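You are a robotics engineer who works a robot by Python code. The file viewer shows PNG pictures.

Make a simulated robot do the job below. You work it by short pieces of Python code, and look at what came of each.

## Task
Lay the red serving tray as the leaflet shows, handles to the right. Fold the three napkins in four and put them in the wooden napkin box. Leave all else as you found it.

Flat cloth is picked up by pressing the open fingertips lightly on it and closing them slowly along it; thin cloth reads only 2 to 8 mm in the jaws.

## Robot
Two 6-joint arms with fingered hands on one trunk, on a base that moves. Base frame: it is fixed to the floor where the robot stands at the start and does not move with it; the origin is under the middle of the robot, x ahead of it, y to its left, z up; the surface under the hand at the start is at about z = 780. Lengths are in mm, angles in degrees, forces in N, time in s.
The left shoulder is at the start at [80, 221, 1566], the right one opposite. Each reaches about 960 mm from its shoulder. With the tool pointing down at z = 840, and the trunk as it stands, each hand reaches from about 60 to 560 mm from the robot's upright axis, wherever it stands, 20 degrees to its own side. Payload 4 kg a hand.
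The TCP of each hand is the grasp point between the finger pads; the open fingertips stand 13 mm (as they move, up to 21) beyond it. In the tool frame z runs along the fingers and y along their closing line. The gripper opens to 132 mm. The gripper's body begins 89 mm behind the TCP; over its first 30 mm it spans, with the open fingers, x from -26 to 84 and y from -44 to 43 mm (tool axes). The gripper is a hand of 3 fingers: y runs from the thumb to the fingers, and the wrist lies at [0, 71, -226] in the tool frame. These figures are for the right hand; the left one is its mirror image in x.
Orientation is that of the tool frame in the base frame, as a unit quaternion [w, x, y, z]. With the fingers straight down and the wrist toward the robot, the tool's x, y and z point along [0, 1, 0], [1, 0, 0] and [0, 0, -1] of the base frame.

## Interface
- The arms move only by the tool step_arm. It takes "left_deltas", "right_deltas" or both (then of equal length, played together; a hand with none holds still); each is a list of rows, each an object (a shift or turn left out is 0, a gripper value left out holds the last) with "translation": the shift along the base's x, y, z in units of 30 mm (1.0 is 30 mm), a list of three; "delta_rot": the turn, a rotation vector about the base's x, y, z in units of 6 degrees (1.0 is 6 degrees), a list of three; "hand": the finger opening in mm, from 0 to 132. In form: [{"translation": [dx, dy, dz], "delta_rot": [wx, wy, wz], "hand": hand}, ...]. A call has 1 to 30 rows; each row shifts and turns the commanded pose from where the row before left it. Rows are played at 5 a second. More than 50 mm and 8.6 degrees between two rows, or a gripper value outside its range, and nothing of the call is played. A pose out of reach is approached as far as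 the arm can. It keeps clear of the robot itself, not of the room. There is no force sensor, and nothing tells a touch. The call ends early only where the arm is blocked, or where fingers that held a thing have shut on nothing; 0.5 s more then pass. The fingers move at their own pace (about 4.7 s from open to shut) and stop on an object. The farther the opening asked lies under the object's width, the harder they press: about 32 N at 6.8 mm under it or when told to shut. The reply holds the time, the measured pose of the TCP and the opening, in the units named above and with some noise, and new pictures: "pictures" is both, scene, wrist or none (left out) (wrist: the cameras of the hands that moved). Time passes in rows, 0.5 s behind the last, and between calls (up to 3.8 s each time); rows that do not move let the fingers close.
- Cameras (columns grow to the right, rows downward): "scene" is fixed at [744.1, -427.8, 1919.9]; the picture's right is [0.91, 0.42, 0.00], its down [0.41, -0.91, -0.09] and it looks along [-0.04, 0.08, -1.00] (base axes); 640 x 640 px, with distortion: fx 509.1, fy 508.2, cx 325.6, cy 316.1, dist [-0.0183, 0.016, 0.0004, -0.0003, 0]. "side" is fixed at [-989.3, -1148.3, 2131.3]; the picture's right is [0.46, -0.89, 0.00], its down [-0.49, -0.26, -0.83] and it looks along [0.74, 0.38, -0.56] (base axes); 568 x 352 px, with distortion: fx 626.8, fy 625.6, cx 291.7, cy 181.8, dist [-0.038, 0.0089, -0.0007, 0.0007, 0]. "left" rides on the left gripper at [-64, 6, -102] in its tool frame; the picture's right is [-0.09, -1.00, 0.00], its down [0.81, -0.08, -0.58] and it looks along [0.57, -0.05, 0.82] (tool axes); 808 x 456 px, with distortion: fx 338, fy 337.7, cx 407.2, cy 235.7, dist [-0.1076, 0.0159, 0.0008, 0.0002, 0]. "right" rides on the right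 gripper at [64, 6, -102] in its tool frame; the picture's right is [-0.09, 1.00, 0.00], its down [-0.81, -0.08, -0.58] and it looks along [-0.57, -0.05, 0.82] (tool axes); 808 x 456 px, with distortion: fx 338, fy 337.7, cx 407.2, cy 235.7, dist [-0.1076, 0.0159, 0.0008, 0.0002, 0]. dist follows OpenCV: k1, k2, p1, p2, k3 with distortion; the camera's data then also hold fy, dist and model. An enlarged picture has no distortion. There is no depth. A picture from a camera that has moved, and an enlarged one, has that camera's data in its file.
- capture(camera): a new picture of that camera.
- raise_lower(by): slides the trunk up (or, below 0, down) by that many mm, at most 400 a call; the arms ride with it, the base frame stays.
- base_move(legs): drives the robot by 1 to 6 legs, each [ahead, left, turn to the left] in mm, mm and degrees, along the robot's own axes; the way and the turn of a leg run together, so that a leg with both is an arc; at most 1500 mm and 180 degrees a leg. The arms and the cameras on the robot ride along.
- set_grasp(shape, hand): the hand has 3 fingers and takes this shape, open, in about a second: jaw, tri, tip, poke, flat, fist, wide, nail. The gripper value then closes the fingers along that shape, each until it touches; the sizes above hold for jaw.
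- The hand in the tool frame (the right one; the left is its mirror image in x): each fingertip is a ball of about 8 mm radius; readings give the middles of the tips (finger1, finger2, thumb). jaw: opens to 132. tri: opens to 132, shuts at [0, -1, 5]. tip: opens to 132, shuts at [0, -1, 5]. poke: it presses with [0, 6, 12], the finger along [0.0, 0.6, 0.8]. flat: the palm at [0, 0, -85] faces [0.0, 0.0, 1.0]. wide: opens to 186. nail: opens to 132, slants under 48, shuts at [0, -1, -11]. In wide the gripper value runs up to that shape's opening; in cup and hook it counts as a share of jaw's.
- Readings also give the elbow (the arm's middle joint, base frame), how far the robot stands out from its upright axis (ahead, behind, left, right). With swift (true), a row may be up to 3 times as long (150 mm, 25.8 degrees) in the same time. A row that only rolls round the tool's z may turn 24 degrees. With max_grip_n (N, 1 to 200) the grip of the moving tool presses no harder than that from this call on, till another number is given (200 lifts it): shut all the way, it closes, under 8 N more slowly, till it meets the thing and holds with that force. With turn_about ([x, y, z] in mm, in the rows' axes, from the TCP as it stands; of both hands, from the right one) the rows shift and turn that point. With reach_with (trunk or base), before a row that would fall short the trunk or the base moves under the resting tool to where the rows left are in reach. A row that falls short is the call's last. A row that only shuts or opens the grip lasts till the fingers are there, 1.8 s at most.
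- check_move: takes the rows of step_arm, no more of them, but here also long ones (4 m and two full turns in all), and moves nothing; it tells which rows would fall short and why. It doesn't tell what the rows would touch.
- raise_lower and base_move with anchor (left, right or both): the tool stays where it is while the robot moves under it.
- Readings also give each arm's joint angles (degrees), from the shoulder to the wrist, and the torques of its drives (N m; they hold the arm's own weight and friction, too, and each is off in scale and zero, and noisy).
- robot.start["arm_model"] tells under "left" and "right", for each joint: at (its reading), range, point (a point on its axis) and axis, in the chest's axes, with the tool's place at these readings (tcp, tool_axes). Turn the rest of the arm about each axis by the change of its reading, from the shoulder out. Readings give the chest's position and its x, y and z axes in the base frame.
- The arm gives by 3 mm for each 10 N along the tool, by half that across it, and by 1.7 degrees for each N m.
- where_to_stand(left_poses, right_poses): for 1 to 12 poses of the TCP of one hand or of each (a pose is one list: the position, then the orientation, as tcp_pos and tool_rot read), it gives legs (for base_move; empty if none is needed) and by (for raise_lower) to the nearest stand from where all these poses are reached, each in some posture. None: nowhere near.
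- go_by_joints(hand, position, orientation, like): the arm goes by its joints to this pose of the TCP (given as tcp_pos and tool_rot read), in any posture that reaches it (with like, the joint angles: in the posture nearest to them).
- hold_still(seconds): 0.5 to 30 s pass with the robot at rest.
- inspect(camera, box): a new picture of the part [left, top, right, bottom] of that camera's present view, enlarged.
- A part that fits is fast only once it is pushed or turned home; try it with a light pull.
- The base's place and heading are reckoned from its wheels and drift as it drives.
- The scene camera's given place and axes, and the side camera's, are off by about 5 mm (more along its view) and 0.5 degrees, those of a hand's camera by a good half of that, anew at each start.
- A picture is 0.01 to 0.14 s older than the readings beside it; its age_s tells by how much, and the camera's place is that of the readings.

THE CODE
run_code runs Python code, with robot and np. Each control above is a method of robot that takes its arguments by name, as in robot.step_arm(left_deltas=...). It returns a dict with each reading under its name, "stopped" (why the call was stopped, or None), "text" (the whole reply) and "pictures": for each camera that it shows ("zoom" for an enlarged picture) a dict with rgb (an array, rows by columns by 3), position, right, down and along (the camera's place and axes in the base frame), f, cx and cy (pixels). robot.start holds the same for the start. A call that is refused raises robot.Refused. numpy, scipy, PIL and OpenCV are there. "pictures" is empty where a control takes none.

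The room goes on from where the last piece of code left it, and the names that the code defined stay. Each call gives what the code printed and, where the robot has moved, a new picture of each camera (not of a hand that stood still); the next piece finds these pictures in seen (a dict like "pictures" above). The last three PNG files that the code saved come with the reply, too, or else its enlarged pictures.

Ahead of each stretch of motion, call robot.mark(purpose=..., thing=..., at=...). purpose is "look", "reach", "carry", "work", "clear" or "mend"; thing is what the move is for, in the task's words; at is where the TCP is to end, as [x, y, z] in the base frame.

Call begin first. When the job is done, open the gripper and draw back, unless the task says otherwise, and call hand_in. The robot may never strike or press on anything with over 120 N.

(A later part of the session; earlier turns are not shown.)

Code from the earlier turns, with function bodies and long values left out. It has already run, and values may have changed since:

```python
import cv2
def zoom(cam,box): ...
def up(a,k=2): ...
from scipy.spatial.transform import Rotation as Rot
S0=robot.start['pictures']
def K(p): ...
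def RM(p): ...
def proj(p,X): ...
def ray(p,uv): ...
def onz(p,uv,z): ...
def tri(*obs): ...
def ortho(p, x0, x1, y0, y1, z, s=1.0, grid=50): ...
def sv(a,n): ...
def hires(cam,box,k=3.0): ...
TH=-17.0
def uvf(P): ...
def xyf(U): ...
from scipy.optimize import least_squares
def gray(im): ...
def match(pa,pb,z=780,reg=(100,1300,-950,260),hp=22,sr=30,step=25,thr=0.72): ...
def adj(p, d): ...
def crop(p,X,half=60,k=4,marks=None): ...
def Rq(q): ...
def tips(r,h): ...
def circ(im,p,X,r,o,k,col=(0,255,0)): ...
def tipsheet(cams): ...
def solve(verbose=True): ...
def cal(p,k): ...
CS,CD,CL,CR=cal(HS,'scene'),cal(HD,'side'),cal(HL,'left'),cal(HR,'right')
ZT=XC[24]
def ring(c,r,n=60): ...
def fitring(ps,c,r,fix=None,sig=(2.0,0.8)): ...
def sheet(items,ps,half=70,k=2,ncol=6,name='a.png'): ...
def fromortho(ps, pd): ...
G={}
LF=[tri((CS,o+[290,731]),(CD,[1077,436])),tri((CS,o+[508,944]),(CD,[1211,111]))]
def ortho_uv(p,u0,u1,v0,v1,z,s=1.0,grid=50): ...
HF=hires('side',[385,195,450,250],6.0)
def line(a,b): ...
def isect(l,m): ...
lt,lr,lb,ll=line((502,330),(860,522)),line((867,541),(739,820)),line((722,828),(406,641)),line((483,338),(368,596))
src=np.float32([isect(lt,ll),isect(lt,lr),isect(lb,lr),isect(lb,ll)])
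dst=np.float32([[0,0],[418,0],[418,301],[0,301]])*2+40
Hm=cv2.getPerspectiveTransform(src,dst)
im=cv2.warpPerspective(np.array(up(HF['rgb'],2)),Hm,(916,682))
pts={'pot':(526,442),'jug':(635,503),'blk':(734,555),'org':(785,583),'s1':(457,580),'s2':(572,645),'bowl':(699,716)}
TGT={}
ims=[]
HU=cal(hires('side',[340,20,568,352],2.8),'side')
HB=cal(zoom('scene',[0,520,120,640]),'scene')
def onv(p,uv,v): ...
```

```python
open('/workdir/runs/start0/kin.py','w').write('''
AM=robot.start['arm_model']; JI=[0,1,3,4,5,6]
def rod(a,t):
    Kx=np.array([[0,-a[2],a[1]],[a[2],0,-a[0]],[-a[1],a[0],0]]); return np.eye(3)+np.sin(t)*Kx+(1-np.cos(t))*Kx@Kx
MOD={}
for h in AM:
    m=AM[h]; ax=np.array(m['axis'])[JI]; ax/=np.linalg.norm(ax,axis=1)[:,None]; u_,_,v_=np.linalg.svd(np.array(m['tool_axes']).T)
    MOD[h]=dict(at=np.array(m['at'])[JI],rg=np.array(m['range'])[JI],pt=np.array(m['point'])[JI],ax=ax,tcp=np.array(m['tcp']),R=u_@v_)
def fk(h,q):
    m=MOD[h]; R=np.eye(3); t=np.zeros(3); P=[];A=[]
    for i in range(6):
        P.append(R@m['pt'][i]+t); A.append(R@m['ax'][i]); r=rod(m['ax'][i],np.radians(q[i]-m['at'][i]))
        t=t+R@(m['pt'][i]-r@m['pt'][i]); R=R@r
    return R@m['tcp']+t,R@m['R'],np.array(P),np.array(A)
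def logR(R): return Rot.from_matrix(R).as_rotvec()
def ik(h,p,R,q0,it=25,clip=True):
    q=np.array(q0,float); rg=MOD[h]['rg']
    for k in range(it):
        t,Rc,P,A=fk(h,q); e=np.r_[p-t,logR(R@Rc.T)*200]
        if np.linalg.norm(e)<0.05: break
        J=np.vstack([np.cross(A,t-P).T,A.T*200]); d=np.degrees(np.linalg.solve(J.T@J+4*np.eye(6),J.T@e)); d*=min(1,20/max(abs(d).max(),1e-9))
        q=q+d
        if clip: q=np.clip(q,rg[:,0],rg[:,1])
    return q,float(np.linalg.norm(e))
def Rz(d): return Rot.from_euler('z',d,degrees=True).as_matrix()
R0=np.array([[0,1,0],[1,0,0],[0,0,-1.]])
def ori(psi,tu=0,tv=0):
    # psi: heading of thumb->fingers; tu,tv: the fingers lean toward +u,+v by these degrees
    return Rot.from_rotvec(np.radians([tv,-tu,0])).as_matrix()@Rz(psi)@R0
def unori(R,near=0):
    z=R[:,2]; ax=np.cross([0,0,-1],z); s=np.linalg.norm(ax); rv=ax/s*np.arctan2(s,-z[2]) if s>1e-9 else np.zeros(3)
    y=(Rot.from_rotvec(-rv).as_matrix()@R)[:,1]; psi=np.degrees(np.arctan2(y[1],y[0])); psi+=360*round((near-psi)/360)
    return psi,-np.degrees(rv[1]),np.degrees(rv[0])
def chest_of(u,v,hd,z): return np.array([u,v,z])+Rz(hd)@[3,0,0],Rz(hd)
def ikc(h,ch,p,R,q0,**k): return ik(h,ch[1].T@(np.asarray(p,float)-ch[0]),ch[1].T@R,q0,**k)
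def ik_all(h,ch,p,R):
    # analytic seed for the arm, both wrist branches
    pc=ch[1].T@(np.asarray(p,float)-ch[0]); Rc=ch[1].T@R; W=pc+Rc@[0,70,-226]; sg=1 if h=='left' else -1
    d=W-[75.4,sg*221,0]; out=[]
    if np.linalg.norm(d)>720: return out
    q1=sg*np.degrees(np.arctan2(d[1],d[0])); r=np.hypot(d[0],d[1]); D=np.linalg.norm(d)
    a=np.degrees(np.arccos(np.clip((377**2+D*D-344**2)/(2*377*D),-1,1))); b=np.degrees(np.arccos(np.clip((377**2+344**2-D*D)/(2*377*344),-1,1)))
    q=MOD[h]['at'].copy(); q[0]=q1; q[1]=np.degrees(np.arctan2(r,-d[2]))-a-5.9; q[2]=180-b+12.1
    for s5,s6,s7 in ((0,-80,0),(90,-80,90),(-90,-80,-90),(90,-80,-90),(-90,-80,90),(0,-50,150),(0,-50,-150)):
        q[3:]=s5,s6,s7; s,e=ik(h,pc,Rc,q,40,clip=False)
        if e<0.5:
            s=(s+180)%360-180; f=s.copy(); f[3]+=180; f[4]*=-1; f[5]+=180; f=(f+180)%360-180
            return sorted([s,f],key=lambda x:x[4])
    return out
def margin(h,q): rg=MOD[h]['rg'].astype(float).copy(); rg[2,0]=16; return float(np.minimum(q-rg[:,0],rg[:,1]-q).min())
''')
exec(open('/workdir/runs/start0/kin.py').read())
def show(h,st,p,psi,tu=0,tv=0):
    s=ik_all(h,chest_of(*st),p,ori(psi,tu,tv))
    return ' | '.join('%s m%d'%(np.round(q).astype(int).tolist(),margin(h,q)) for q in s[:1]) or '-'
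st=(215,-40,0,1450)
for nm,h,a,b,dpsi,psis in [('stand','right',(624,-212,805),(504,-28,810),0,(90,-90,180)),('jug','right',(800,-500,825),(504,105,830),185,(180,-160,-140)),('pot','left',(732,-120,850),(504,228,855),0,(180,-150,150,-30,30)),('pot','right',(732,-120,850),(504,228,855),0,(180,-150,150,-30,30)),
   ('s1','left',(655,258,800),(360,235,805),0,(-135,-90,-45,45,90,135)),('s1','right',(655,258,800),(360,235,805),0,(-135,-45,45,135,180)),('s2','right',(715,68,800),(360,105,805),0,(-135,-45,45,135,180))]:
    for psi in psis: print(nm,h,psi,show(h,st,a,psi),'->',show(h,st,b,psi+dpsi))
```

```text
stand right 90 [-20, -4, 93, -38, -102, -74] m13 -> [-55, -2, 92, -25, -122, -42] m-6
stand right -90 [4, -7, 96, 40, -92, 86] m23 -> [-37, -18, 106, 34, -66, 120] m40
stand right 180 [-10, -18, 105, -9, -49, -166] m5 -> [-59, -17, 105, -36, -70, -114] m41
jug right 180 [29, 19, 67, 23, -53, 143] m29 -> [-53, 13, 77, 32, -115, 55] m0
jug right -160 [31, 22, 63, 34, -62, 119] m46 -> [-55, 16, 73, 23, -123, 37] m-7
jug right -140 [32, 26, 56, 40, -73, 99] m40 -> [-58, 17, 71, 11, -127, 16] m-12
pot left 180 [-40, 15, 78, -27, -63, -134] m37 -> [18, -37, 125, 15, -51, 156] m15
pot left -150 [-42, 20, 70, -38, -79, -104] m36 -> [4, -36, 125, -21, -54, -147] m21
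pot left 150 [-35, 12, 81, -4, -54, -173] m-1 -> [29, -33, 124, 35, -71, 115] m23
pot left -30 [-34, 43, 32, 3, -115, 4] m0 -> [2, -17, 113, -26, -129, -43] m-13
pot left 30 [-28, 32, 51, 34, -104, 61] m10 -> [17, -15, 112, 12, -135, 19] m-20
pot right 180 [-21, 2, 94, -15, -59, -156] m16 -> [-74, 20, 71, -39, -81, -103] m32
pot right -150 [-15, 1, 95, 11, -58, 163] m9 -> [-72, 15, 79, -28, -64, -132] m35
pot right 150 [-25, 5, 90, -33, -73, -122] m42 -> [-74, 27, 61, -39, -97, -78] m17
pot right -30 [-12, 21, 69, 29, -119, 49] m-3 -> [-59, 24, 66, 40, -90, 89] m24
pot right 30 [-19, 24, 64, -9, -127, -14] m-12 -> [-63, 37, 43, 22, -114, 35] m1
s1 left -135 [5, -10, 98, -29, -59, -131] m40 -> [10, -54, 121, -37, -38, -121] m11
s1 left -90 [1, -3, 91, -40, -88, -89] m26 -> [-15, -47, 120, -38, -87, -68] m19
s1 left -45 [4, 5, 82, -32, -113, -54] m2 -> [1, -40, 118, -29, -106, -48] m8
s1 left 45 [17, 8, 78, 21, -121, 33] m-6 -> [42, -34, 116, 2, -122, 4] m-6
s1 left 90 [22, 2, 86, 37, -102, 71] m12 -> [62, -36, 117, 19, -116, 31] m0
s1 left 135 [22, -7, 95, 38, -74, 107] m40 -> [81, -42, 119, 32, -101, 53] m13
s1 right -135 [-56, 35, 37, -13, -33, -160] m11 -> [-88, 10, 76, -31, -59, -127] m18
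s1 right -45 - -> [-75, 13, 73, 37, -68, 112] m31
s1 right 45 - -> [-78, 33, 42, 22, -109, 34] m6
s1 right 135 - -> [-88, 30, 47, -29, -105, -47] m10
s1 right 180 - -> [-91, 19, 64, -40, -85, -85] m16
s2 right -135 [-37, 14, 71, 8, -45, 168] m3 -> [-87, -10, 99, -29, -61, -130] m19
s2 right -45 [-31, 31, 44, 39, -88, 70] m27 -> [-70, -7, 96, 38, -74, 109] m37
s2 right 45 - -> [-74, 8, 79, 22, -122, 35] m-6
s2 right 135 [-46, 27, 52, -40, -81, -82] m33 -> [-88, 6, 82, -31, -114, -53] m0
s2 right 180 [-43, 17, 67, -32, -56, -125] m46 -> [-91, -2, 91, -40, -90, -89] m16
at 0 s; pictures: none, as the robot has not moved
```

```python
open('/workdir/runs/start0/mv.py','w').write('''
def Tm(c): return Rz(c[2]),np.array([c[0],c[1],0.])
def to_uv(p,R=None):
    Rc,t=Tm(COR); A=Rz(-TH); P=A@(Rc@np.asarray(p,float)+t)
    return P if R is None else (P,A@Rc@R)
def from_uv(P,R):
    Rc,t=Tm(COR); A=Rz(TH); return Rc.T@(A@np.asarray(P,float)-t),Rc.T@A@R
def meas(h,r=None):
    r=r or RD; return np.array(r[h+'_tcp_pos'],float),Rq(r[h+'_tool_rot']).as_matrix()
def sync(*hs):
    for h in hs or ('left','right'): CMD[h]=meas(h)
def cur(h,near=0,m=False):
    P,R=to_uv(*(meas(h) if m else CMD[h])); return np.r_[P,unori(R,near)]
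def chest():
    u_,_,v_=np.linalg.svd(np.array(RD['chest axes']).T); return to_uv(RD['chest position'],u_@v_)
def W(u,v,z,psi,tu=0,tv=0,sp=44,r=45,hand=None): return dict(x=np.array([u,v,z,psi,tu,tv],float),sp=sp,r=r,hand=hand)
SC=np.array([1,1,1,5.4,5.4,5.4])
def traj(x0,wps,acc=15):
    X=[x0*SC]+[w['x']*SC for w in wps]; pts=[X[0]]; seg=[0]
    for i in range(1,len(X)):
        a,b=X[i-1],X[i]; L=np.linalg.norm(b-a)
        if L<1e-6: continue
        if i<len(X)-1 and np.linalg.norm(X[i+1]-b)>1e-6:
            c=X[i+1]; L2=np.linalg.norm(c-b); r1=min(wps[i-1]['r'],np.linalg.norm(b-pts[-1]),L*(0.5 if i>1 else .8)); r2=min(wps[i-1]['r']*1.5,L2*(0.5 if i<len(X)-2 else .8))
            p0=b-(b-a)/L*r1; p2=b+(c-b)/L2*r2
        else: p0=b; p2=None
        s=pts[-1]; n=max(int(np.linalg.norm(p0-s)),1)
        for t in np.arange(1,n+1)/n: pts.append(s+(p0-s)*t); seg.append(i-1)
        if p2 is not None:
            n=max(int(r1+r2),2)
            for t in np.arange(1,n+1)/n: pts.append((1-t)**2*p0+2*t*(1-t)*b+t*t*p2); seg.append(i-1 if t<.5 else i)
    pts=np.array(pts); seg=np.array(seg); k=np.r_[True,np.linalg.norm(np.diff(pts,axis=0),axis=1)>1e-4]; pts=pts[k]; seg=seg[k]
    if len(pts)<3: return [wps[-1]['x']],[len(wps)-1]
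    d=np.diff(pts,axis=0); ds=np.linalg.norm(d,axis=1); T=d/ds[:,None]
    f=np.maximum(np.linalg.norm(T[:,:3],axis=1),np.linalg.norm(T[:,3:],axis=1)); f=np.r_[f[0],f]
    v=np.array([wps[s]['sp'] for s in seg],float)/f
    kap=np.r_[0,np.linalg.norm(np.diff(T,axis=0),axis=1)/ds[1:],0]; v=np.minimum(v,np.sqrt(1.6*acc/np.maximum(kap,1e-6))); v=np.maximum(v,1.0); v[0]=v[-1]=1.0
    for i in range(1,len(v)): v[i]=min(v[i],np.sqrt(v[i-1]**2+2*acc*ds[i-1]))
    for i in range(len(v)-2,-1,-1): v[i]=min(v[i],np.sqrt(v[i+1]**2+2*acc*.7*ds[i]))
    t=np.r_[0,np.cumsum(2*ds/(v[1:]+v[:-1]))]; n=int(np.ceil(t[-1])); tt=np.arange(1,n+1)/n*t[-1]
    return list(np.array([np.interp(tt,t,pts[:,j]) for j in range(6)]).T/SC),list(seg[np.minimum(np.searchsorted(t,tt),len(seg)-1)])
def plan(h,wps,x0=None,delay=0,acc=15):
    x0=cur(h,wps[0]['x'][3]) if x0 is None else np.array(x0,float)
    xs,sg=traj(x0,wps,acc); out=[(x0,None)]*delay; hd=None
    for x,s in zip(xs,sg):
        for w in wps[:s+1]:
            if w['hand'] is not None: hd=w['hand']
        out.append((x,hd))
    return out
def spheres(h,ch,q,w):
    t,R,P,A=fk(h,q); a=w/2; ym=.62*a+28; sg=1 if h=='right' else -1
    L=[(s*12,a+8,5,8) for s in (1,-1)]+[(0,-a-8,4,8)]+[(s*12,a+9,-20,11) for s in (1,-1)]+[(0,-a-9,-20,11)]+[(s*12,ym,-48,13) for s in (1,-1)]+[(0,-ym,-48,13)]+[(0,32,-85,22),(0,-32,-85,16),(0,0,-128,44),(sg*64,6,-105,22),(0,20,-165,46),(0,71,-226,72)]
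    L=np.array(L,float); C=t+L[:,:3]@R.T; r=list(L[:,3]); nm=['tip']*3+['fing']*8+['palm','cam','flange','wrist']
    e,wr,sh=P[2],P[4],P[1]; j5=P[3]
    ex=[(e,68,'elbow')]+[(j5+(wr-j5)*s,48,'fore') for s in (0,.25,.5,.75)]+[(sh+(e-sh)*s,56,'upper') for s in (.25,.5,.75)]+[(sh,80,'shoulder')]
    C=np.vstack([C,[x[0] for x in ex]]); r+=[x[1] for x in ex]; nm+=[x[2] for x in ex]
    return C@ch[1].T+ch[0],np.array(r),nm
def dists(C):
    D={}
    for n,(u,v,r,zt) in OBJ.items():
        a=np.hypot(C[:,0]-u,C[:,1]-v)-r; b=C[:,2]-zt; D[n]=np.where((a>0)&(b>0),np.hypot(a,b),np.maximum(a,b))
    def box(c,Rb,hs): 
        l=abs((C-c)@Rb)-hs; return np.linalg.norm(np.maximum(l,0),axis=1)+np.minimum(l.max(1),0)
    for n,b in BOX.items(): D[n]=box(*b)
    return D
def check(pl,ch=None,q0=None,w0=None,held=None,thr=22,quiet=False):
    ch=ch or chest(); n=max(len(p) for p in pl.values()); res={}; SP={}; qe={}
    for h in ('left','right'):
        q=np.array(RD[h+'_joint angles'])[JI] if not(q0 and h in q0) else q0[h]; w=(w0 or {}).get(h,RD[h+'_width']); mm=999; mj=0; em=0; SP[h]=[]; qm=q
        for i in range(n):
            if h in pl:
                x,hd=pl[h][min(i,len(pl[h])-1)]; R=ori(*x[3:]); q2,e=ikc(h,ch,x[:3],R,q); em=max(em,e); mj=max(mj,abs(q2-q).max()); q=q2
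                if margin(h,q)<mm: mm=margin(h,q); qm=q; im=i
                if hd is not None: w+=np.clip(hd-w,-5.6,5.6)
            C,r,nm=spheres(h,ch,q,w)
            if held and h in held and h in pl:
                for (hz,hr) in held[h]:
                    for k in range(8): C=np.vstack([C,x[:3]+[hr*np.cos(k*.785),hr*np.sin(k*.785),hz]]); r=np.r_[r,0]; nm=nm+['held']
            SP[h].append((C,r,nm))
            if h in pl or i==0:
                for o,d in dists(C).items():
                    d=d-r; j=d.argmin()
                    if d[j]<res.get((h,o),(1e9,))[0]: res[(h,o)]=(d[j],nm[j],i)
        qe[h]=q
        if h in pl and not quiet: print(h,'rows',len(pl[h]),'ik err %.1f'%em,'margin %.0f @%d'%(mm,im),np.round(qm).astype(int).tolist(),'max step %.0f'%mj,'end',np.round(q).astype(int).tolist())
    best=(1e9,)
    for i in range(n):
        (A,ra,na),(B,rb,nb)=SP['left'][i],SP['right'][i]; d=np.linalg.norm(A[:,None]-B[None],axis=2)-ra[:,None]-rb[None]; j=np.unravel_index(d.argmin(),d.shape)
        if d[j]<best[0]: best=(round(d[j]),na[j[0]],nb[j[1]],i)
    if not quiet: print('  near:',{k[0][0]+':'+k[1]:(int(v[0]),)+v[1:] for k,v in res.items() if v[0]<thr},'arms',best)
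    return qe
def rows_of(h,p):
    P,R=CMD[h]; rows=[]; poses=[]
    for x,hd in p:
        P2,R2=from_uv(x[:3],ori(*x[3:])); r=dict(translation=((P2-P)/30).tolist(),delta_rot=(np.degrees(logR(R2@R.T))/6).tolist())
        if hd is not None: r['hand']=float(hd)
        rows.append(r); P,R=P2,R2; poses.append((P,R))
    return rows,poses
def rep(hs=('left','right')):
    for h in hs:
        c=cur(h); m=cur(h,c[3],True); print(h,m,'off',m-c,'w',RD[h+'_width'],'q',np.round(np.array(RD[h+'_joint angles'])[JI]).astype(int).tolist())
    print('t',RD['clock'],'chest z',RD['chest position'][2],'stopped',RD['stopped'])
def run(pl,quiet=False,**kw):
    global RD
    n=max(len(p) for p in pl.values()); pl={h:p+[p[-1]]*(n-len(p)) for h,p in pl.items()}; RW={h:rows_of(h,p) for h,p in pl.items()}
    k=int(np.ceil(n/30)); cuts=kw.pop('cuts',None) or [round(n*i/k) for i in range(k+1)]
    for a,b in zip(cuts[:-1],cuts[1:]):
        RD=robot.step_arm(**{h+'_deltas':RW[h][0][a:b] for h in pl},**kw)
        for h in pl: CMD[h]=RW[h][1][b-1]
        if RD['stopped']: print('STOPPED',RD['text'][:900]); sync(*pl); rep(pl); raise RuntimeError('stopped')
    if not quiet: rep(pl)
def cmove(pl):
    for h,p in pl.items(): print(h,robot.check_move(**{h+'_deltas':rows_of(h,p)[0][:30]})['text'][:500])
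def grip(h,w,n=1,**kw):
    global RD
    hs=[h] if isinstance(h,str) else h
    RD=robot.step_arm(**{x+'_deltas':[{'hand':w}]*n for x in hs},**kw); print('grip',[RD[x+'_width'] for x in hs],RD['stopped'],RD['clock'])
def mark(p,t,x): robot.mark(purpose=p,thing=t,at=[round(float(a),1) for a in from_uv(x[:3],R0)[0]])
def wcal(p,h):
    q=cal(p,h); Rc,t=Tm(COR); q['position']=Rc@q['position']+t
    for k in ('right','down','along'): q[k]=Rc@q[k]
    return q
def cap(c):
    p=robot.capture(camera=c)['pictures'][c]; return wcal(p,c) if c in ('left','right') else cal(p,c)
def hi(c,box,k):
    p=hires(c,box,k); return wcal(p,c) if c in ('left','right') else cal(p,c)
def zm(c,box):
    p=zoom(c,[int(b) for b in box]); return wcal(p,c) if c in ('left','right') else cal(p,c)
def zat(c,U,half):
    p=BASECAM[c] if c in BASECAM else cap(c); q=proj(p,xyf(U)); H_,W_=p['rgb'].shape[:2]
    return zm(c,[max(q[0]-half,0),max(q[1]-half,0),min(q[0]+half,W_),min(q[1]+half,H_)])
''')
exec(open('/workdir/runs/start0/mv.py').read())
BASECAM={k:cal(S0[k],k) for k in ('scene','side')}
COR=np.zeros(3); RD=robot.start; CMD={}; sync()
g=lambda n:uvf(G[n][:3])
OBJ={'s1':(*g('s1')[:2],57,800),'s2':(*g('s2')[:2],57,800),'cup1':(*g('cup1')[:2],29,835),'cup1h':(637,-103,10,828),'cup2':(*g('cup2')[:2],29,835),'lid':(*g('lid')[:2],30,812),
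 'pot':(732,-120,34,912),'poth':(732,-170,16,880),'pots':(730,-60,10,897),'blk':(*g('blk')[:2],16,846),'org':(*g('org')[:2],16,846),'jug':(*g('jug')[:2],27,852),'bowl':(*g('bowl')[:2],30,826)}
a,b=uvf(LF[0][0]),uvf(LF[1][0]); c=uvf(onz(CD,[1479,666],783)); print(a,b,c)
e1=(c-a)/np.linalg.norm(c-a); e2=(b-a)-e1*((b-a)@e1); L2=np.linalg.norm(e2); e2/=L2
BOX={'leaflet':((b+c)/2,np.array([e1,e2,np.cross(e1,e2)]).T,np.array([np.linalg.norm(c-a)/2,L2/2,3])),'table':(np.array([1311,-167,ZT-40]),np.eye(3),np.array([1053,494,40])),
 'box':(np.array([1107,22,805]),np.eye(3),np.array([90,90,26]))}
rep(); print(chest())
print('stand corners',uvf(onz(CR,[[716,135],[845,166]],806.5)), uvf(onz(CD,[[827,536],[877,508],[973,567],[924,598]],806.5)))
print('jug handle',uvf(tri((CS,proj(CS,xyf([805,-463,ZT]))),(CD,[1292,558]))[0]))
```

```text
[ 868.3 -188.2  784.1] [1017.3 -194.1 1044.7] [ 855.5 -605.7  783. ]
left [503.3 170.2 929.   17.   -0.1   0.1] off [0. 0. 0. 0. 0. 0.] w 131.8 q [-22, 32, 45, 15, -114, 23]
right [ 605.9 -308.   928.1   17.2   -0.1    0.1] off [0. 0. 0. 0. 0. 0.] w 131.8 q [28, 28, 52, -19, -116, -30]
t 0.0 chest z 1565.7 stopped None
(array([   5. ,   -0.5, 1565.7]), array([[ 1. , -0.3,  0. ],
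       [ 0.3,  1. , -0. ],
       [-0. ,  0. ,  1. ]]))
stand corners [[ 596.1 -267.3  806.5]
 [ 651.4 -267.3  806.5]] [[ 598.5 -156.8  806.5]
 [ 653.2 -159.2  806.5]
 [ 651.1 -267.1  806.5]
 [ 595.8 -266.4  806.5]]
jug handle [ 808.3 -454.   830.3]
at 0 s; pictures: none, as the robot has not moved
```

```python
def leg_to(u,v,hd):
    x,y,h0=RD['robot x, y, heading']; P,R=from_uv([u,v,0],Rz(hd)); h1=np.degrees(np.arctan2(R[1,0],R[0,0])); th=np.radians(h1-h0)
    d=(Rz(-h0)@(P-[x,y,0]))[:2]
    V=np.array([[np.sin(th)/th,-(1-np.cos(th))/th],[(1-np.cos(th))/th,np.sin(th)/th]]) if abs(th)>1e-4 else np.eye(2)
    a=np.linalg.solve(V,d); return [float(a[0]),float(a[1]),float(h1-h0)]
lg=leg_to(212,-65,0); print(lg)
mark('reach','wooden cruet stand',[624,-212,800])
RD=robot.base_move(legs=[lg]); print(RD['text']); sync(); rep()
print(uvf(RD['robot x, y, heading'][:2]))
```

```text
[199.1918170622849, -94.72747841836059, -16.9]
clock: 2.7
left_tcp_pos: [690.4, -259.8, 929.4]
left_tool_rot: [-0.001, 0.804, 0.594, 0.0]
left_width: 131.8
left_shape: jaw
left_fingertips: [[-12.0, 74.3, 5.7], [11.9, 73.6, 4.6], [-0.4, -74.6, 4.5]]
left_joint angles: [-21.5, 32.1, 0.0, 45.2, 14.9, -114.6, 23.1]
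left_joint torques: [1.55, 17.13, -0.53, 6.05, -0.01, -0.51, -0.16]
left_elbow: [502.0, -77.0, 1268.0]
right_tcp_pos: [507.5, -713.7, 928.7]
right_tool_rot: [-0.002, 0.803, 0.596, 0.0]
right_width: 131.8
right_shape: jaw
right_fingertips: [[12.3, 74.5, 5.0], [-12.0, 74.3, 4.4], [-0.1, -74.7, 4.3]]
right_joint angles: [27.6, 27.6, 0.0, 52.6, -19.4, -115.6, -30.6]
right_joint torques: [-0.09, 16.87, 0.08, 7.01, -0.23, -0.37, 0.0]
right_elbow: [339.0, -501.0, 1251.0]
trunk travel left (down, up): [-818.0, 22.0]
robot x, y, heading: [177.2, -119.4, -17.4]
stands out: [660.0, 290.0, 310.0, 530.0]
chest position: [182.3, -122.2, 1565.7]
chest axes: [[0.9559, -0.2937, -0.002], [0.2937, 0.9559, 0.0007], [0.0017, -0.0013, 1.0]]
left [736.2 -46.6 929.4  -0.1  -0.1   0.1] off [0. 0. 0. 0. 0. 0.] w 131.8 q [-22, 32, 45, 15, -115, 23]
right [ 694.  -534.1  928.7    0.2   -0.2    0.1] off [0. 0. 0. 0. 0. 0.] w 131.8 q [28, 28, 53, -19, -116, -31]
t 2.7 chest z 1565.7 stopped None
[204.4 -62.4]
at 3 s; pictures: scene, right, left, side
```

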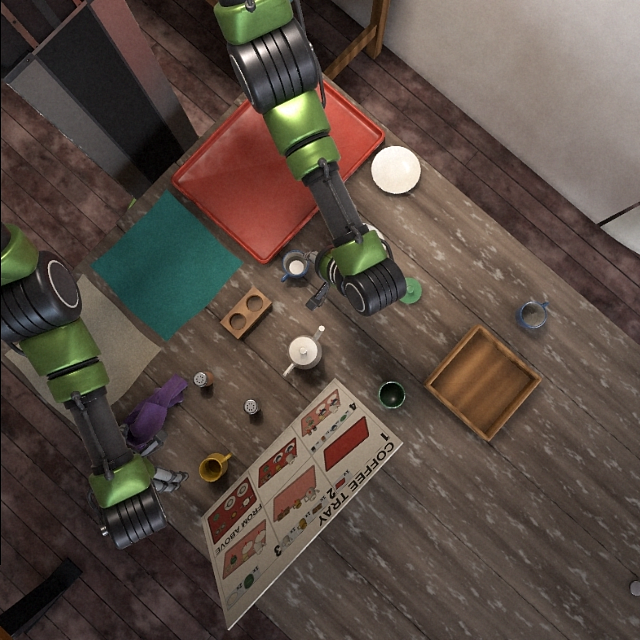

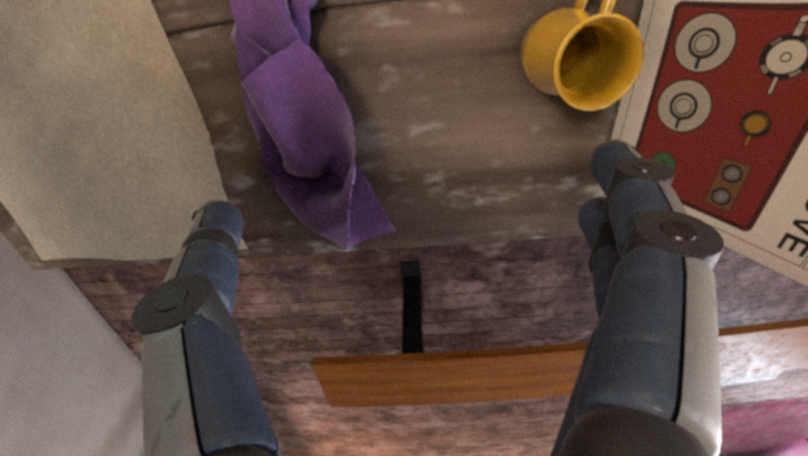

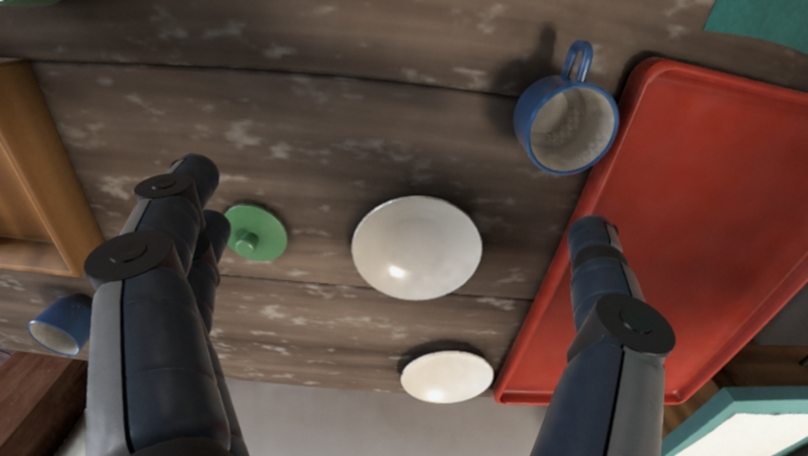

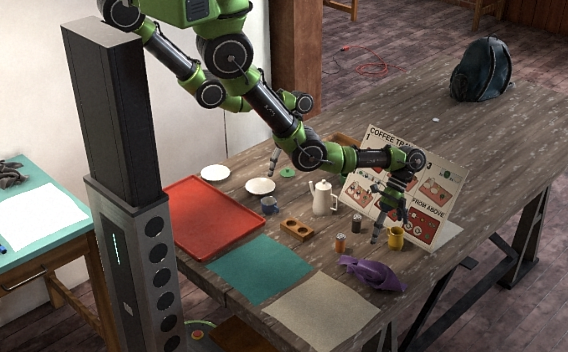

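```python
CS1=hi('scene',[0,130,600,560],3.0); CD1=hi('side',[150,130,440,352],4.0)
sv(ortho_uv(CS1,250,1250,-750,350,ZT,1.2,50),'a.png'); sv(CD1['rgb'],'b.png')
def reloc(pics,verbose=True):
    A=[];B=[]
    for p in pics:
        m=match(CS,p,ZT,sr=20)
        if len(m): A.append(np.atleast_2d(onz(CS,m[:,:2],ZT))[:,:2]); B.append(np.atleast_2d(onz(p,m[:,2:],ZT))[:,:2]); print(len(m),np.median(A[-1]-B[-1],0))
    A=np.vstack(A);B=np.vstack(B)
    f=lambda c:(B@Rz(c[2])[:2,:2].T+c[:2]-A).ravel()
    s=least_squares(f,np.zeros(3),loss='cauchy',f_scale=.7); print('corr',s.x.round(2).tolist(),'med',np.median(abs(s.fun)).round(2)); return s.x
PL1,PR1=hires('left',[0,0,808,456],1.6),hires('right',[0,0,808,456],1.6)
c=reloc([wcal(PL1,'left'),wcal(PR1,'right')])
```

```text
83 [-0.1  0.7]
29 [4.1 1.2]
corr [-0.76, -4.46, 0.36] med 0.43
at 3 s; pictures: a.png, b.png
```

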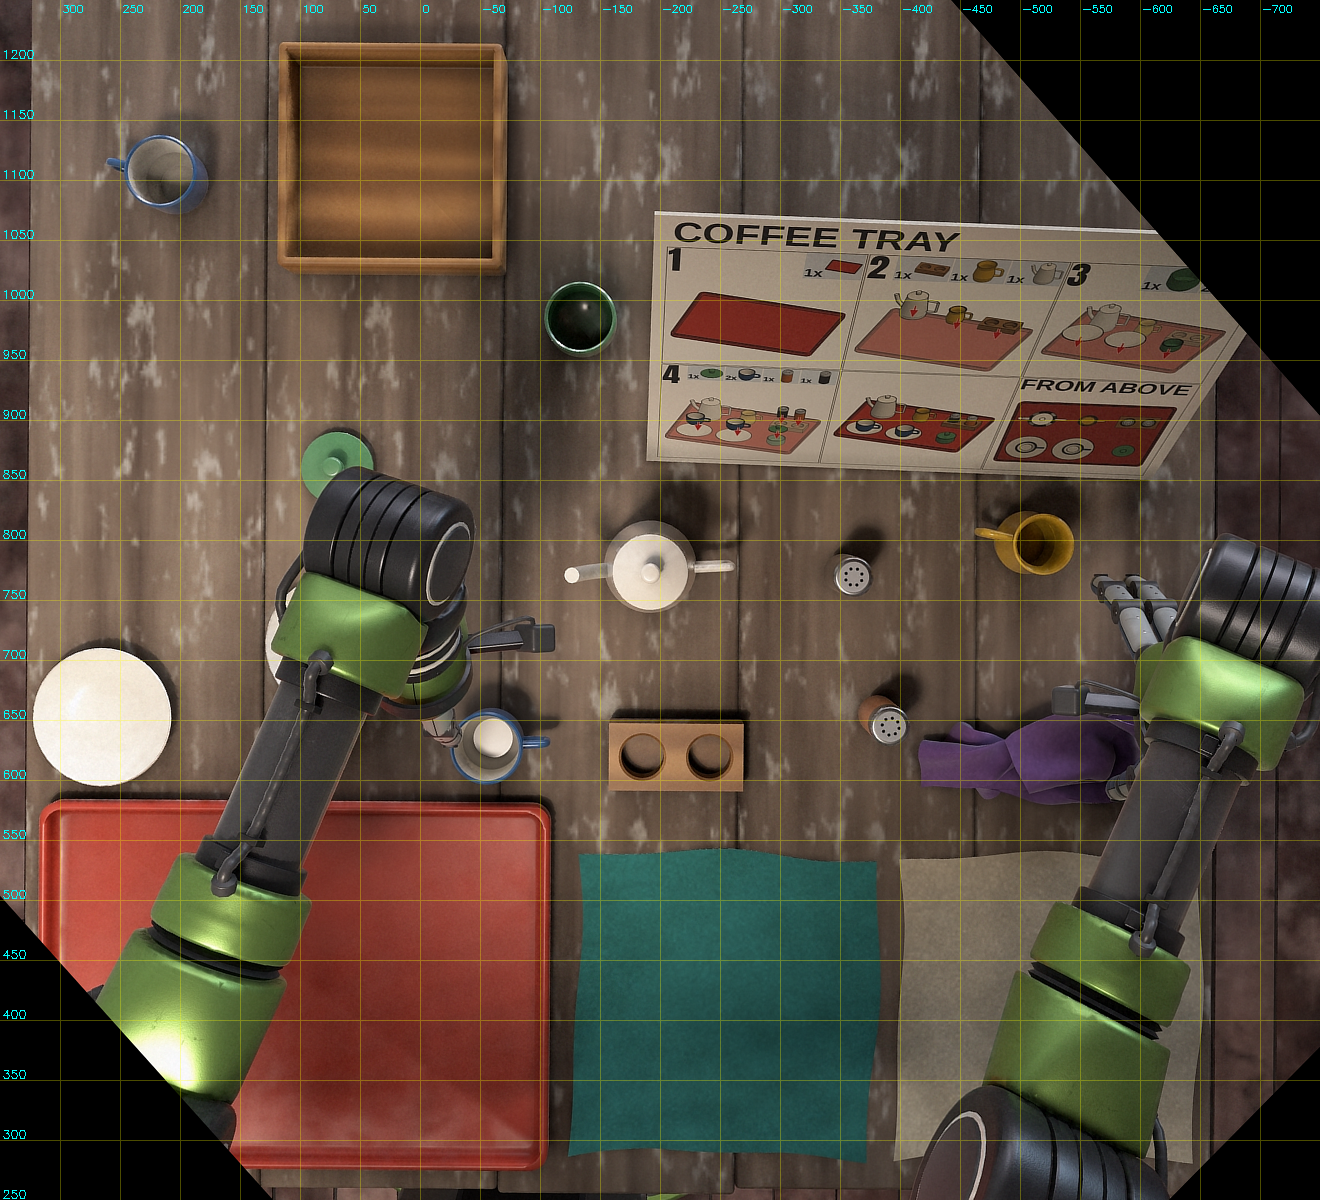

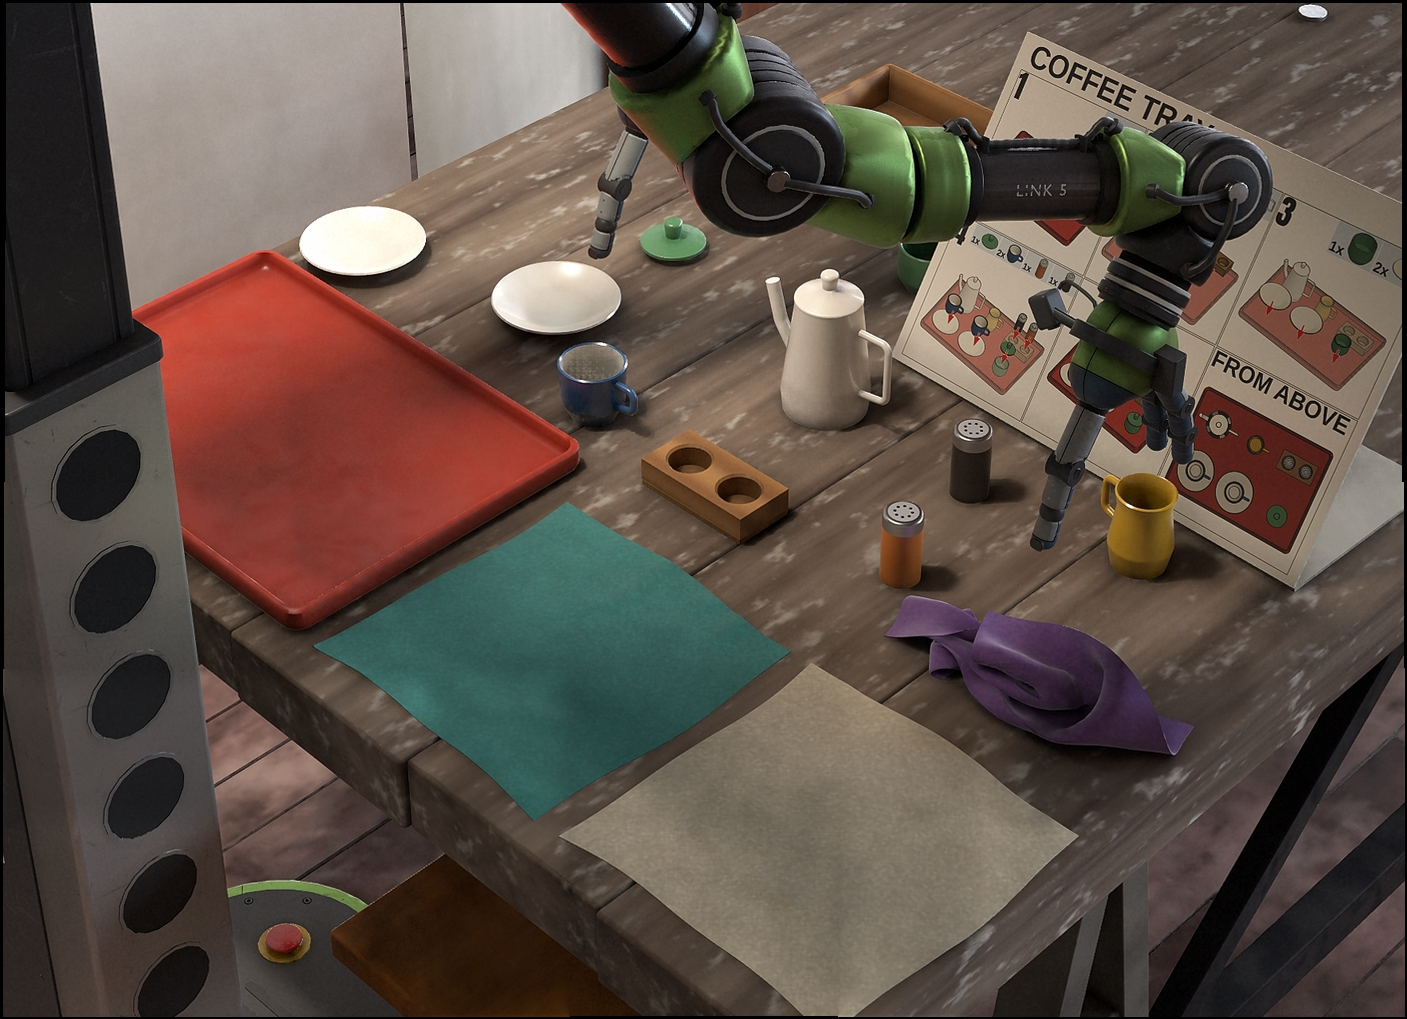

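```python
COR=c.copy()
x=fitring([CS1,CD1],tri((CS1,proj(CS1,xyf([773,-191,ZT]))),(CD1,[829,297]))[0],28.4); G['pottop']=x; print(uvf(x[:3]),x[3])
print('spout',uvf(tri((CS1,proj(CS1,xyf([770.5,-126,ZT]))),(CD1,[773,281]))[0]),'knob',uvf(tri((CS1,proj(CS1,xyf([772.5,-191,ZT]))),(CD1,[830,273]))[0]),'handle',uvf(tri((CS1,proj(CS1,xyf([778,-259,ZT]))),(CD1,[886,346]))[0]))
pu,pv=uvf(x[:2]); OBJ.update(pot=(pu,pv,34,913),poth=(pu,pv-50,16,880),pots=(pu,pv+58,12,897))
pl={'right':plan('right',[W(630,-300,915,0,hand=82),W(624.5,-212.5,905,0,r=30),W(624.5,-212.5,850,0,sp=25)]),
    'left':plan('left',[W(660,200,975,-25,r=120),W(480,540,1000,-30)])}
check(pl); cmove(pl)
```

```text
[ 779.2 -191.2  891. ] 28.463991313969977
spout [ 776.1 -131.9  880.6] knob [ 779.5 -191.   914.5] handle [ 781.7 -252.9  871.7]
left rows 19 ik err 101.7 margin 0 @1 [-20, 29, 51, 12, -115, 19] max step 11 end [53, 8, 93, -41, -102, -92]
right rows 13 ik err 68.9 margin 0 @0 [27, 27, 52, -19, -115, -30] max step 7 end [-10, 9, 66, 7, -114, 11]
  near: {} arms (282, 'shoulder', 'shoulder', 18)
right right hand would fall short: row 1, 2, 3, 4, 5, 6, 7, 8, 9 (row 1: joint 5 at its end (1 is at the shoulder); short by 6.0 mm and 0.0 degrees; another posture of the arm reaches the last pose; with reach_with the robot looks for a place from which the rows are in reach)
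right fingertips at the last pose, as now bent (base frame): [[608.0, -395.0, 845.0], [600.0, -418.0, 845.0], [462.0, -362.0, 846.0]]
left left hand would fall short: row 2, 3, 4, 5, 6, 7, 8, 9, 10, 11, 12, 13, 14, 15, 16, 17, 18, 19 (row 2: joint 5 at its end (1 is at the shoulder); short by 20.0 mm and 2.0 degrees; another posture of the arm reaches the last pose; with reach_with the robot looks for a place from which the rows are in reach)
left fingertips at the last pose, as now bent (base frame): [[661.0, 315.0, 995.0], [679.0, 331.0, 995.0], [569.0, 433.0, 996.0]]
at 3 s; pictures: scene, side
```

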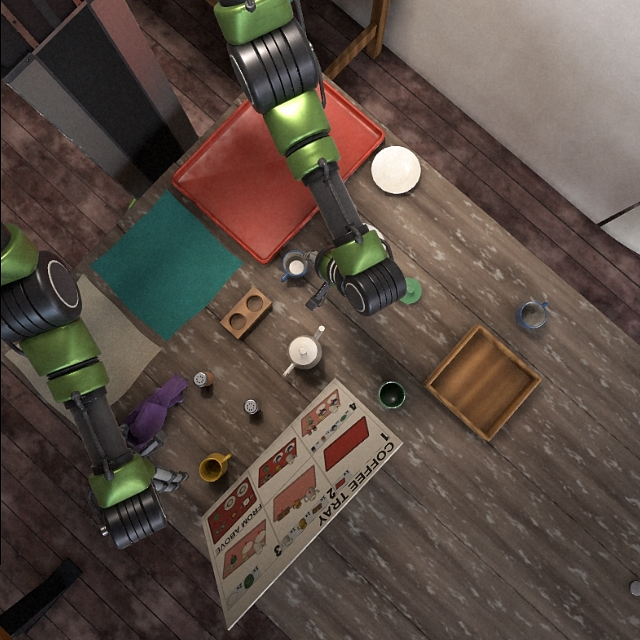

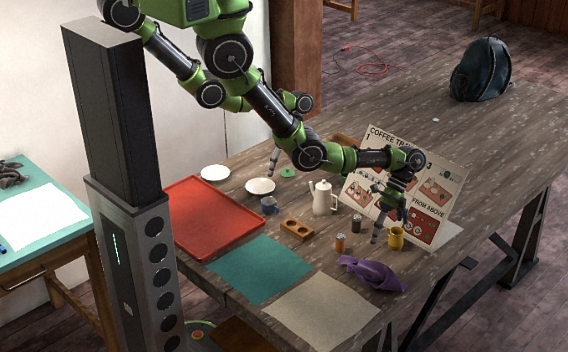

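```python
pl={'right':plan('right',[W(670,-450,922,0,10,0,hand=82,r=60),W(626,-225,890,0,11,3,r=30),W(624.5,-212.5,835,0,0,0,sp=25)]),
    'left':plan('left',[W(700,80,945,-15,14,0,r=80),W(620,330,985,-35,14,8,r=120),W(480,540,1000,-35,0,5)])}
check(pl); cmove(pl)
```

```text
left rows 19 ik err 34.2 margin 0 @1 [-20, 27, 54, 12, -115, 19] max step 11 end [52, 5, 96, -43, -97, -92]
right rows 14 ik err 11.8 margin 0 @0 [27, 27, 53, -19, -115, -30] max step 9 end [-10, 10, 62, 7, -111, 10]
  near: {} arms (282, 'shoulder', 'shoulder', 18)
right right hand would fall short: row 2, 3, 4, 5, 6, 7, 8, 9 (row 2: joint 5 at its end (1 is at the shoulder); short by 19.0 mm and 2.0 degrees; another posture of the arm reaches the last pose; with reach_with the robot looks for a place from which the rows are in reach)
right fingertips at the last pose, as now bent (base frame): [[608.0, -395.0, 831.0], [600.0, -418.0, 831.0], [462.0, -362.0, 831.0]]
left left hand would fall short: row 2, 3, 4, 5, 6, 7, 8, 9, 10, 11, 12, 13, 14, 15, 16, 17, 18, 19 (row 2: joint 5 at its end (1 is at the shoulder); short by 16.0 mm and 2.0 degrees; another posture of the arm reaches the last pose; with reach_with the robot looks for a place from which the rows are in reach)
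left fingertips at the last pose, as now bent (base frame): [[656.0, 312.0, 991.0], [675.0, 327.0, 992.0], [574.0, 437.0, 1000.0]]
at 3 s; pictures: scene, side
```

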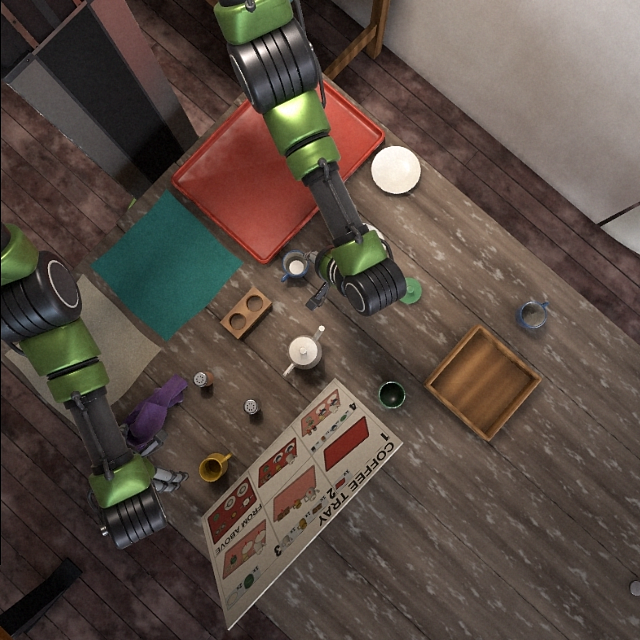

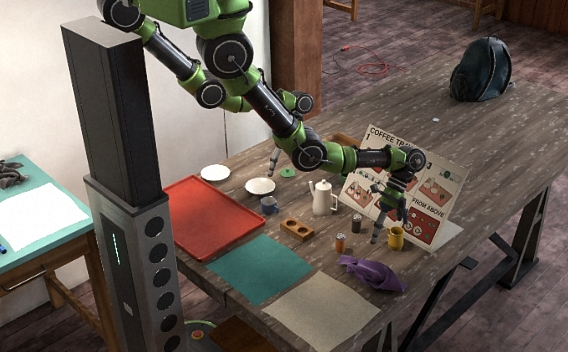

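```python
from scipy.ndimage import gaussian_filter1d, maximum_filter1d
def relief(h,p,ch=None,q0=None,x0=None,lim=112.0,keep=0):
    ch=ch or chest(); q=np.array(RD[h+'_joint angles'])[JI] if q0 is None else q0; x0=cur(h,p[0][0][3]) if x0 is None else x0
    sh=ch[0]+ch[1]@[75,221 if h=='left' else -221,0]
    for it in range(3):
        need=[];dirs=[];qq=q.copy()
        for i,(x,hd) in enumerate(p):
            wr=x[:3]+ori(*x[3:])@[0,71,-226]; d=(wr-sh)[:2]; d/=np.linalg.norm(d); dirs.append(d); l=lim if i>0 else 113.5
            for t in range(0,45):
                q2,e=ikc(h,ch,x[:3],ori(x[3],*(x[4:]+t*d)),qq,clip=False)
                if abs(q2[4])<=l: break
            need.append(t); qq=q2
        need=np.array(need,float)
        if keep: need[-keep:]=0
        if need.max()==0: break
        s=np.maximum(gaussian_filter1d(maximum_filter1d(need,3,mode='constant'),1.0,mode='constant'),need)
        if keep: s[-keep:]=0
        if need[-1]==0: s[-1]=0
        p=[(np.r_[x[:4],x[4:]+t*d],hd) for (x,hd),t,d in zip(p,s,dirs)]
    out=[];a=x0
    for x,hd in p:
        n=int(np.ceil(np.degrees(np.linalg.norm(logR(ori(*x[3:])@ori(*a[3:]).T)))/8.5+1e-9))
        for k in range(1,n+1): out.append((a+(x-a)*k/n,hd))
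        a=x
    print(h,'max lean',max(np.hypot(*x[4:]) for x,_ in out).round(1))
    return out
pl={'right':relief('right',plan('right',[W(675,-470,895,0,6,0,hand=82,r=50,sp=36),W(626,-225,875,0,6,2,r=30,sp=40),W(624.5,-212.5,830,0,0,0,sp=25)])),
    'left':relief('left',plan('left',[W(720,60,935,-30,12,0,r=80,sp=38),W(640,330,965,-55,8,5,r=120),W(490,540,990,-45,0,0)]))}
check(pl); cmove(pl)
```

```text
right max lean 12.1
left max lean 20.8
left rows 21 ik err 0.0 margin 2 @0 [-21, 24, 59, 14, -113, 21] max step 13 end [52, 6, 94, -40, -92, -102]
right rows 13 ik err 0.0 margin 2 @0 [27, 23, 60, -18, -113, -29] max step 8 end [-10, 10, 61, 7, -110, 10]
  near: {} arms (253, 'wrist', 'wrist', 8)
right every row is in reach
right fingertips at the last pose, as now bent (base frame): [[607.0, -395.0, 826.0], [600.0, -418.0, 826.0], [462.0, -362.0, 827.0]]
left every row is in reach
left fingertips at the last pose, as now bent (base frame): [[653.0, 303.0, 986.0], [675.0, 314.0, 986.0], [595.0, 441.0, 987.0]]
at 3 s; pictures: scene, side
```

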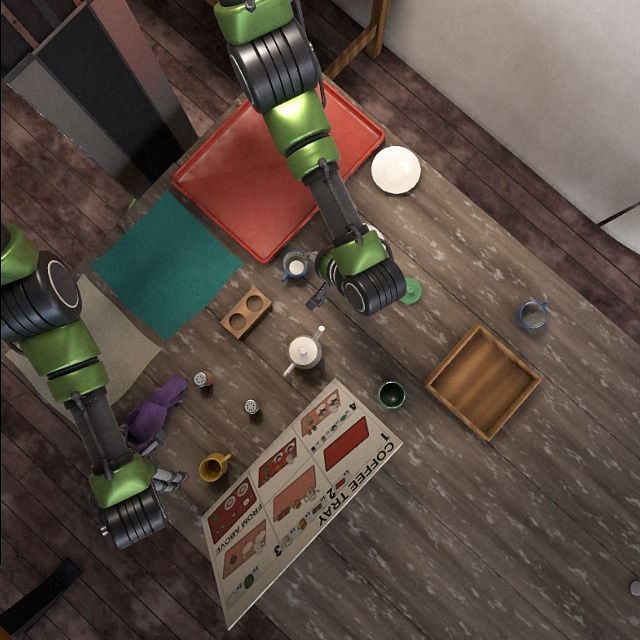

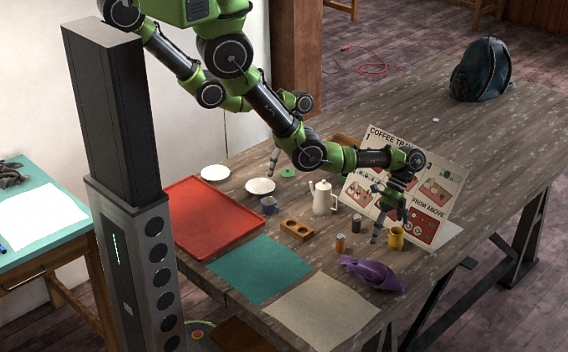

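```python
pl['right']=[(cur('right'),82)]*5+pl['right']
mark('reach','wooden cruet stand',[624.5,-212.5,830]); run(pl)
def overlay(p,marks,name=None,k=1):
    im=np.array(up(p['rgb'],k)) if k!=1 else p['rgb'].copy()
    for P in marks:
        for q in proj(p,xyf(np.atleast_2d(P))): 
            if abs(q).max()<5000: cv2.circle(im,(int((q[0]*k+(k-1)/2)*16),int((q[1]*k+(k-1)/2)*16)),20,(0,255,0),-1,cv2.LINE_AA,4)
    if name: sv(im,name)
    return im
p=cap('right'); overlay(p,[ring([624.3,-185,805.5],17.5,24),ring([624.5,-239.4,805.5],17.5,24),[[597,-157.5,806.5],[652,-157.5,806.5],[652,-267,806.5],[597,-267,806.5]]],'a.png',1.6)
```

```text
right [ 624.4 -212.   830.6   -0.1   -0.1   -0.3] off [-0.1  0.5  0.6 -0.1 -0.1 -0.3] w 82.5 q [-10, 10, 62, 7, -111, 11]
left [490.  540.9 990.1 -44.9  -0.1   0.1] off [ 0.   0.9  0.1  0.1 -0.1  0.1] w 131.8 q [53, 6, 94, -40, -92, -102]
t 8.2 chest z 1565.7 stopped None
at 8 s; pictures: scene, right, left, side, a.png
```

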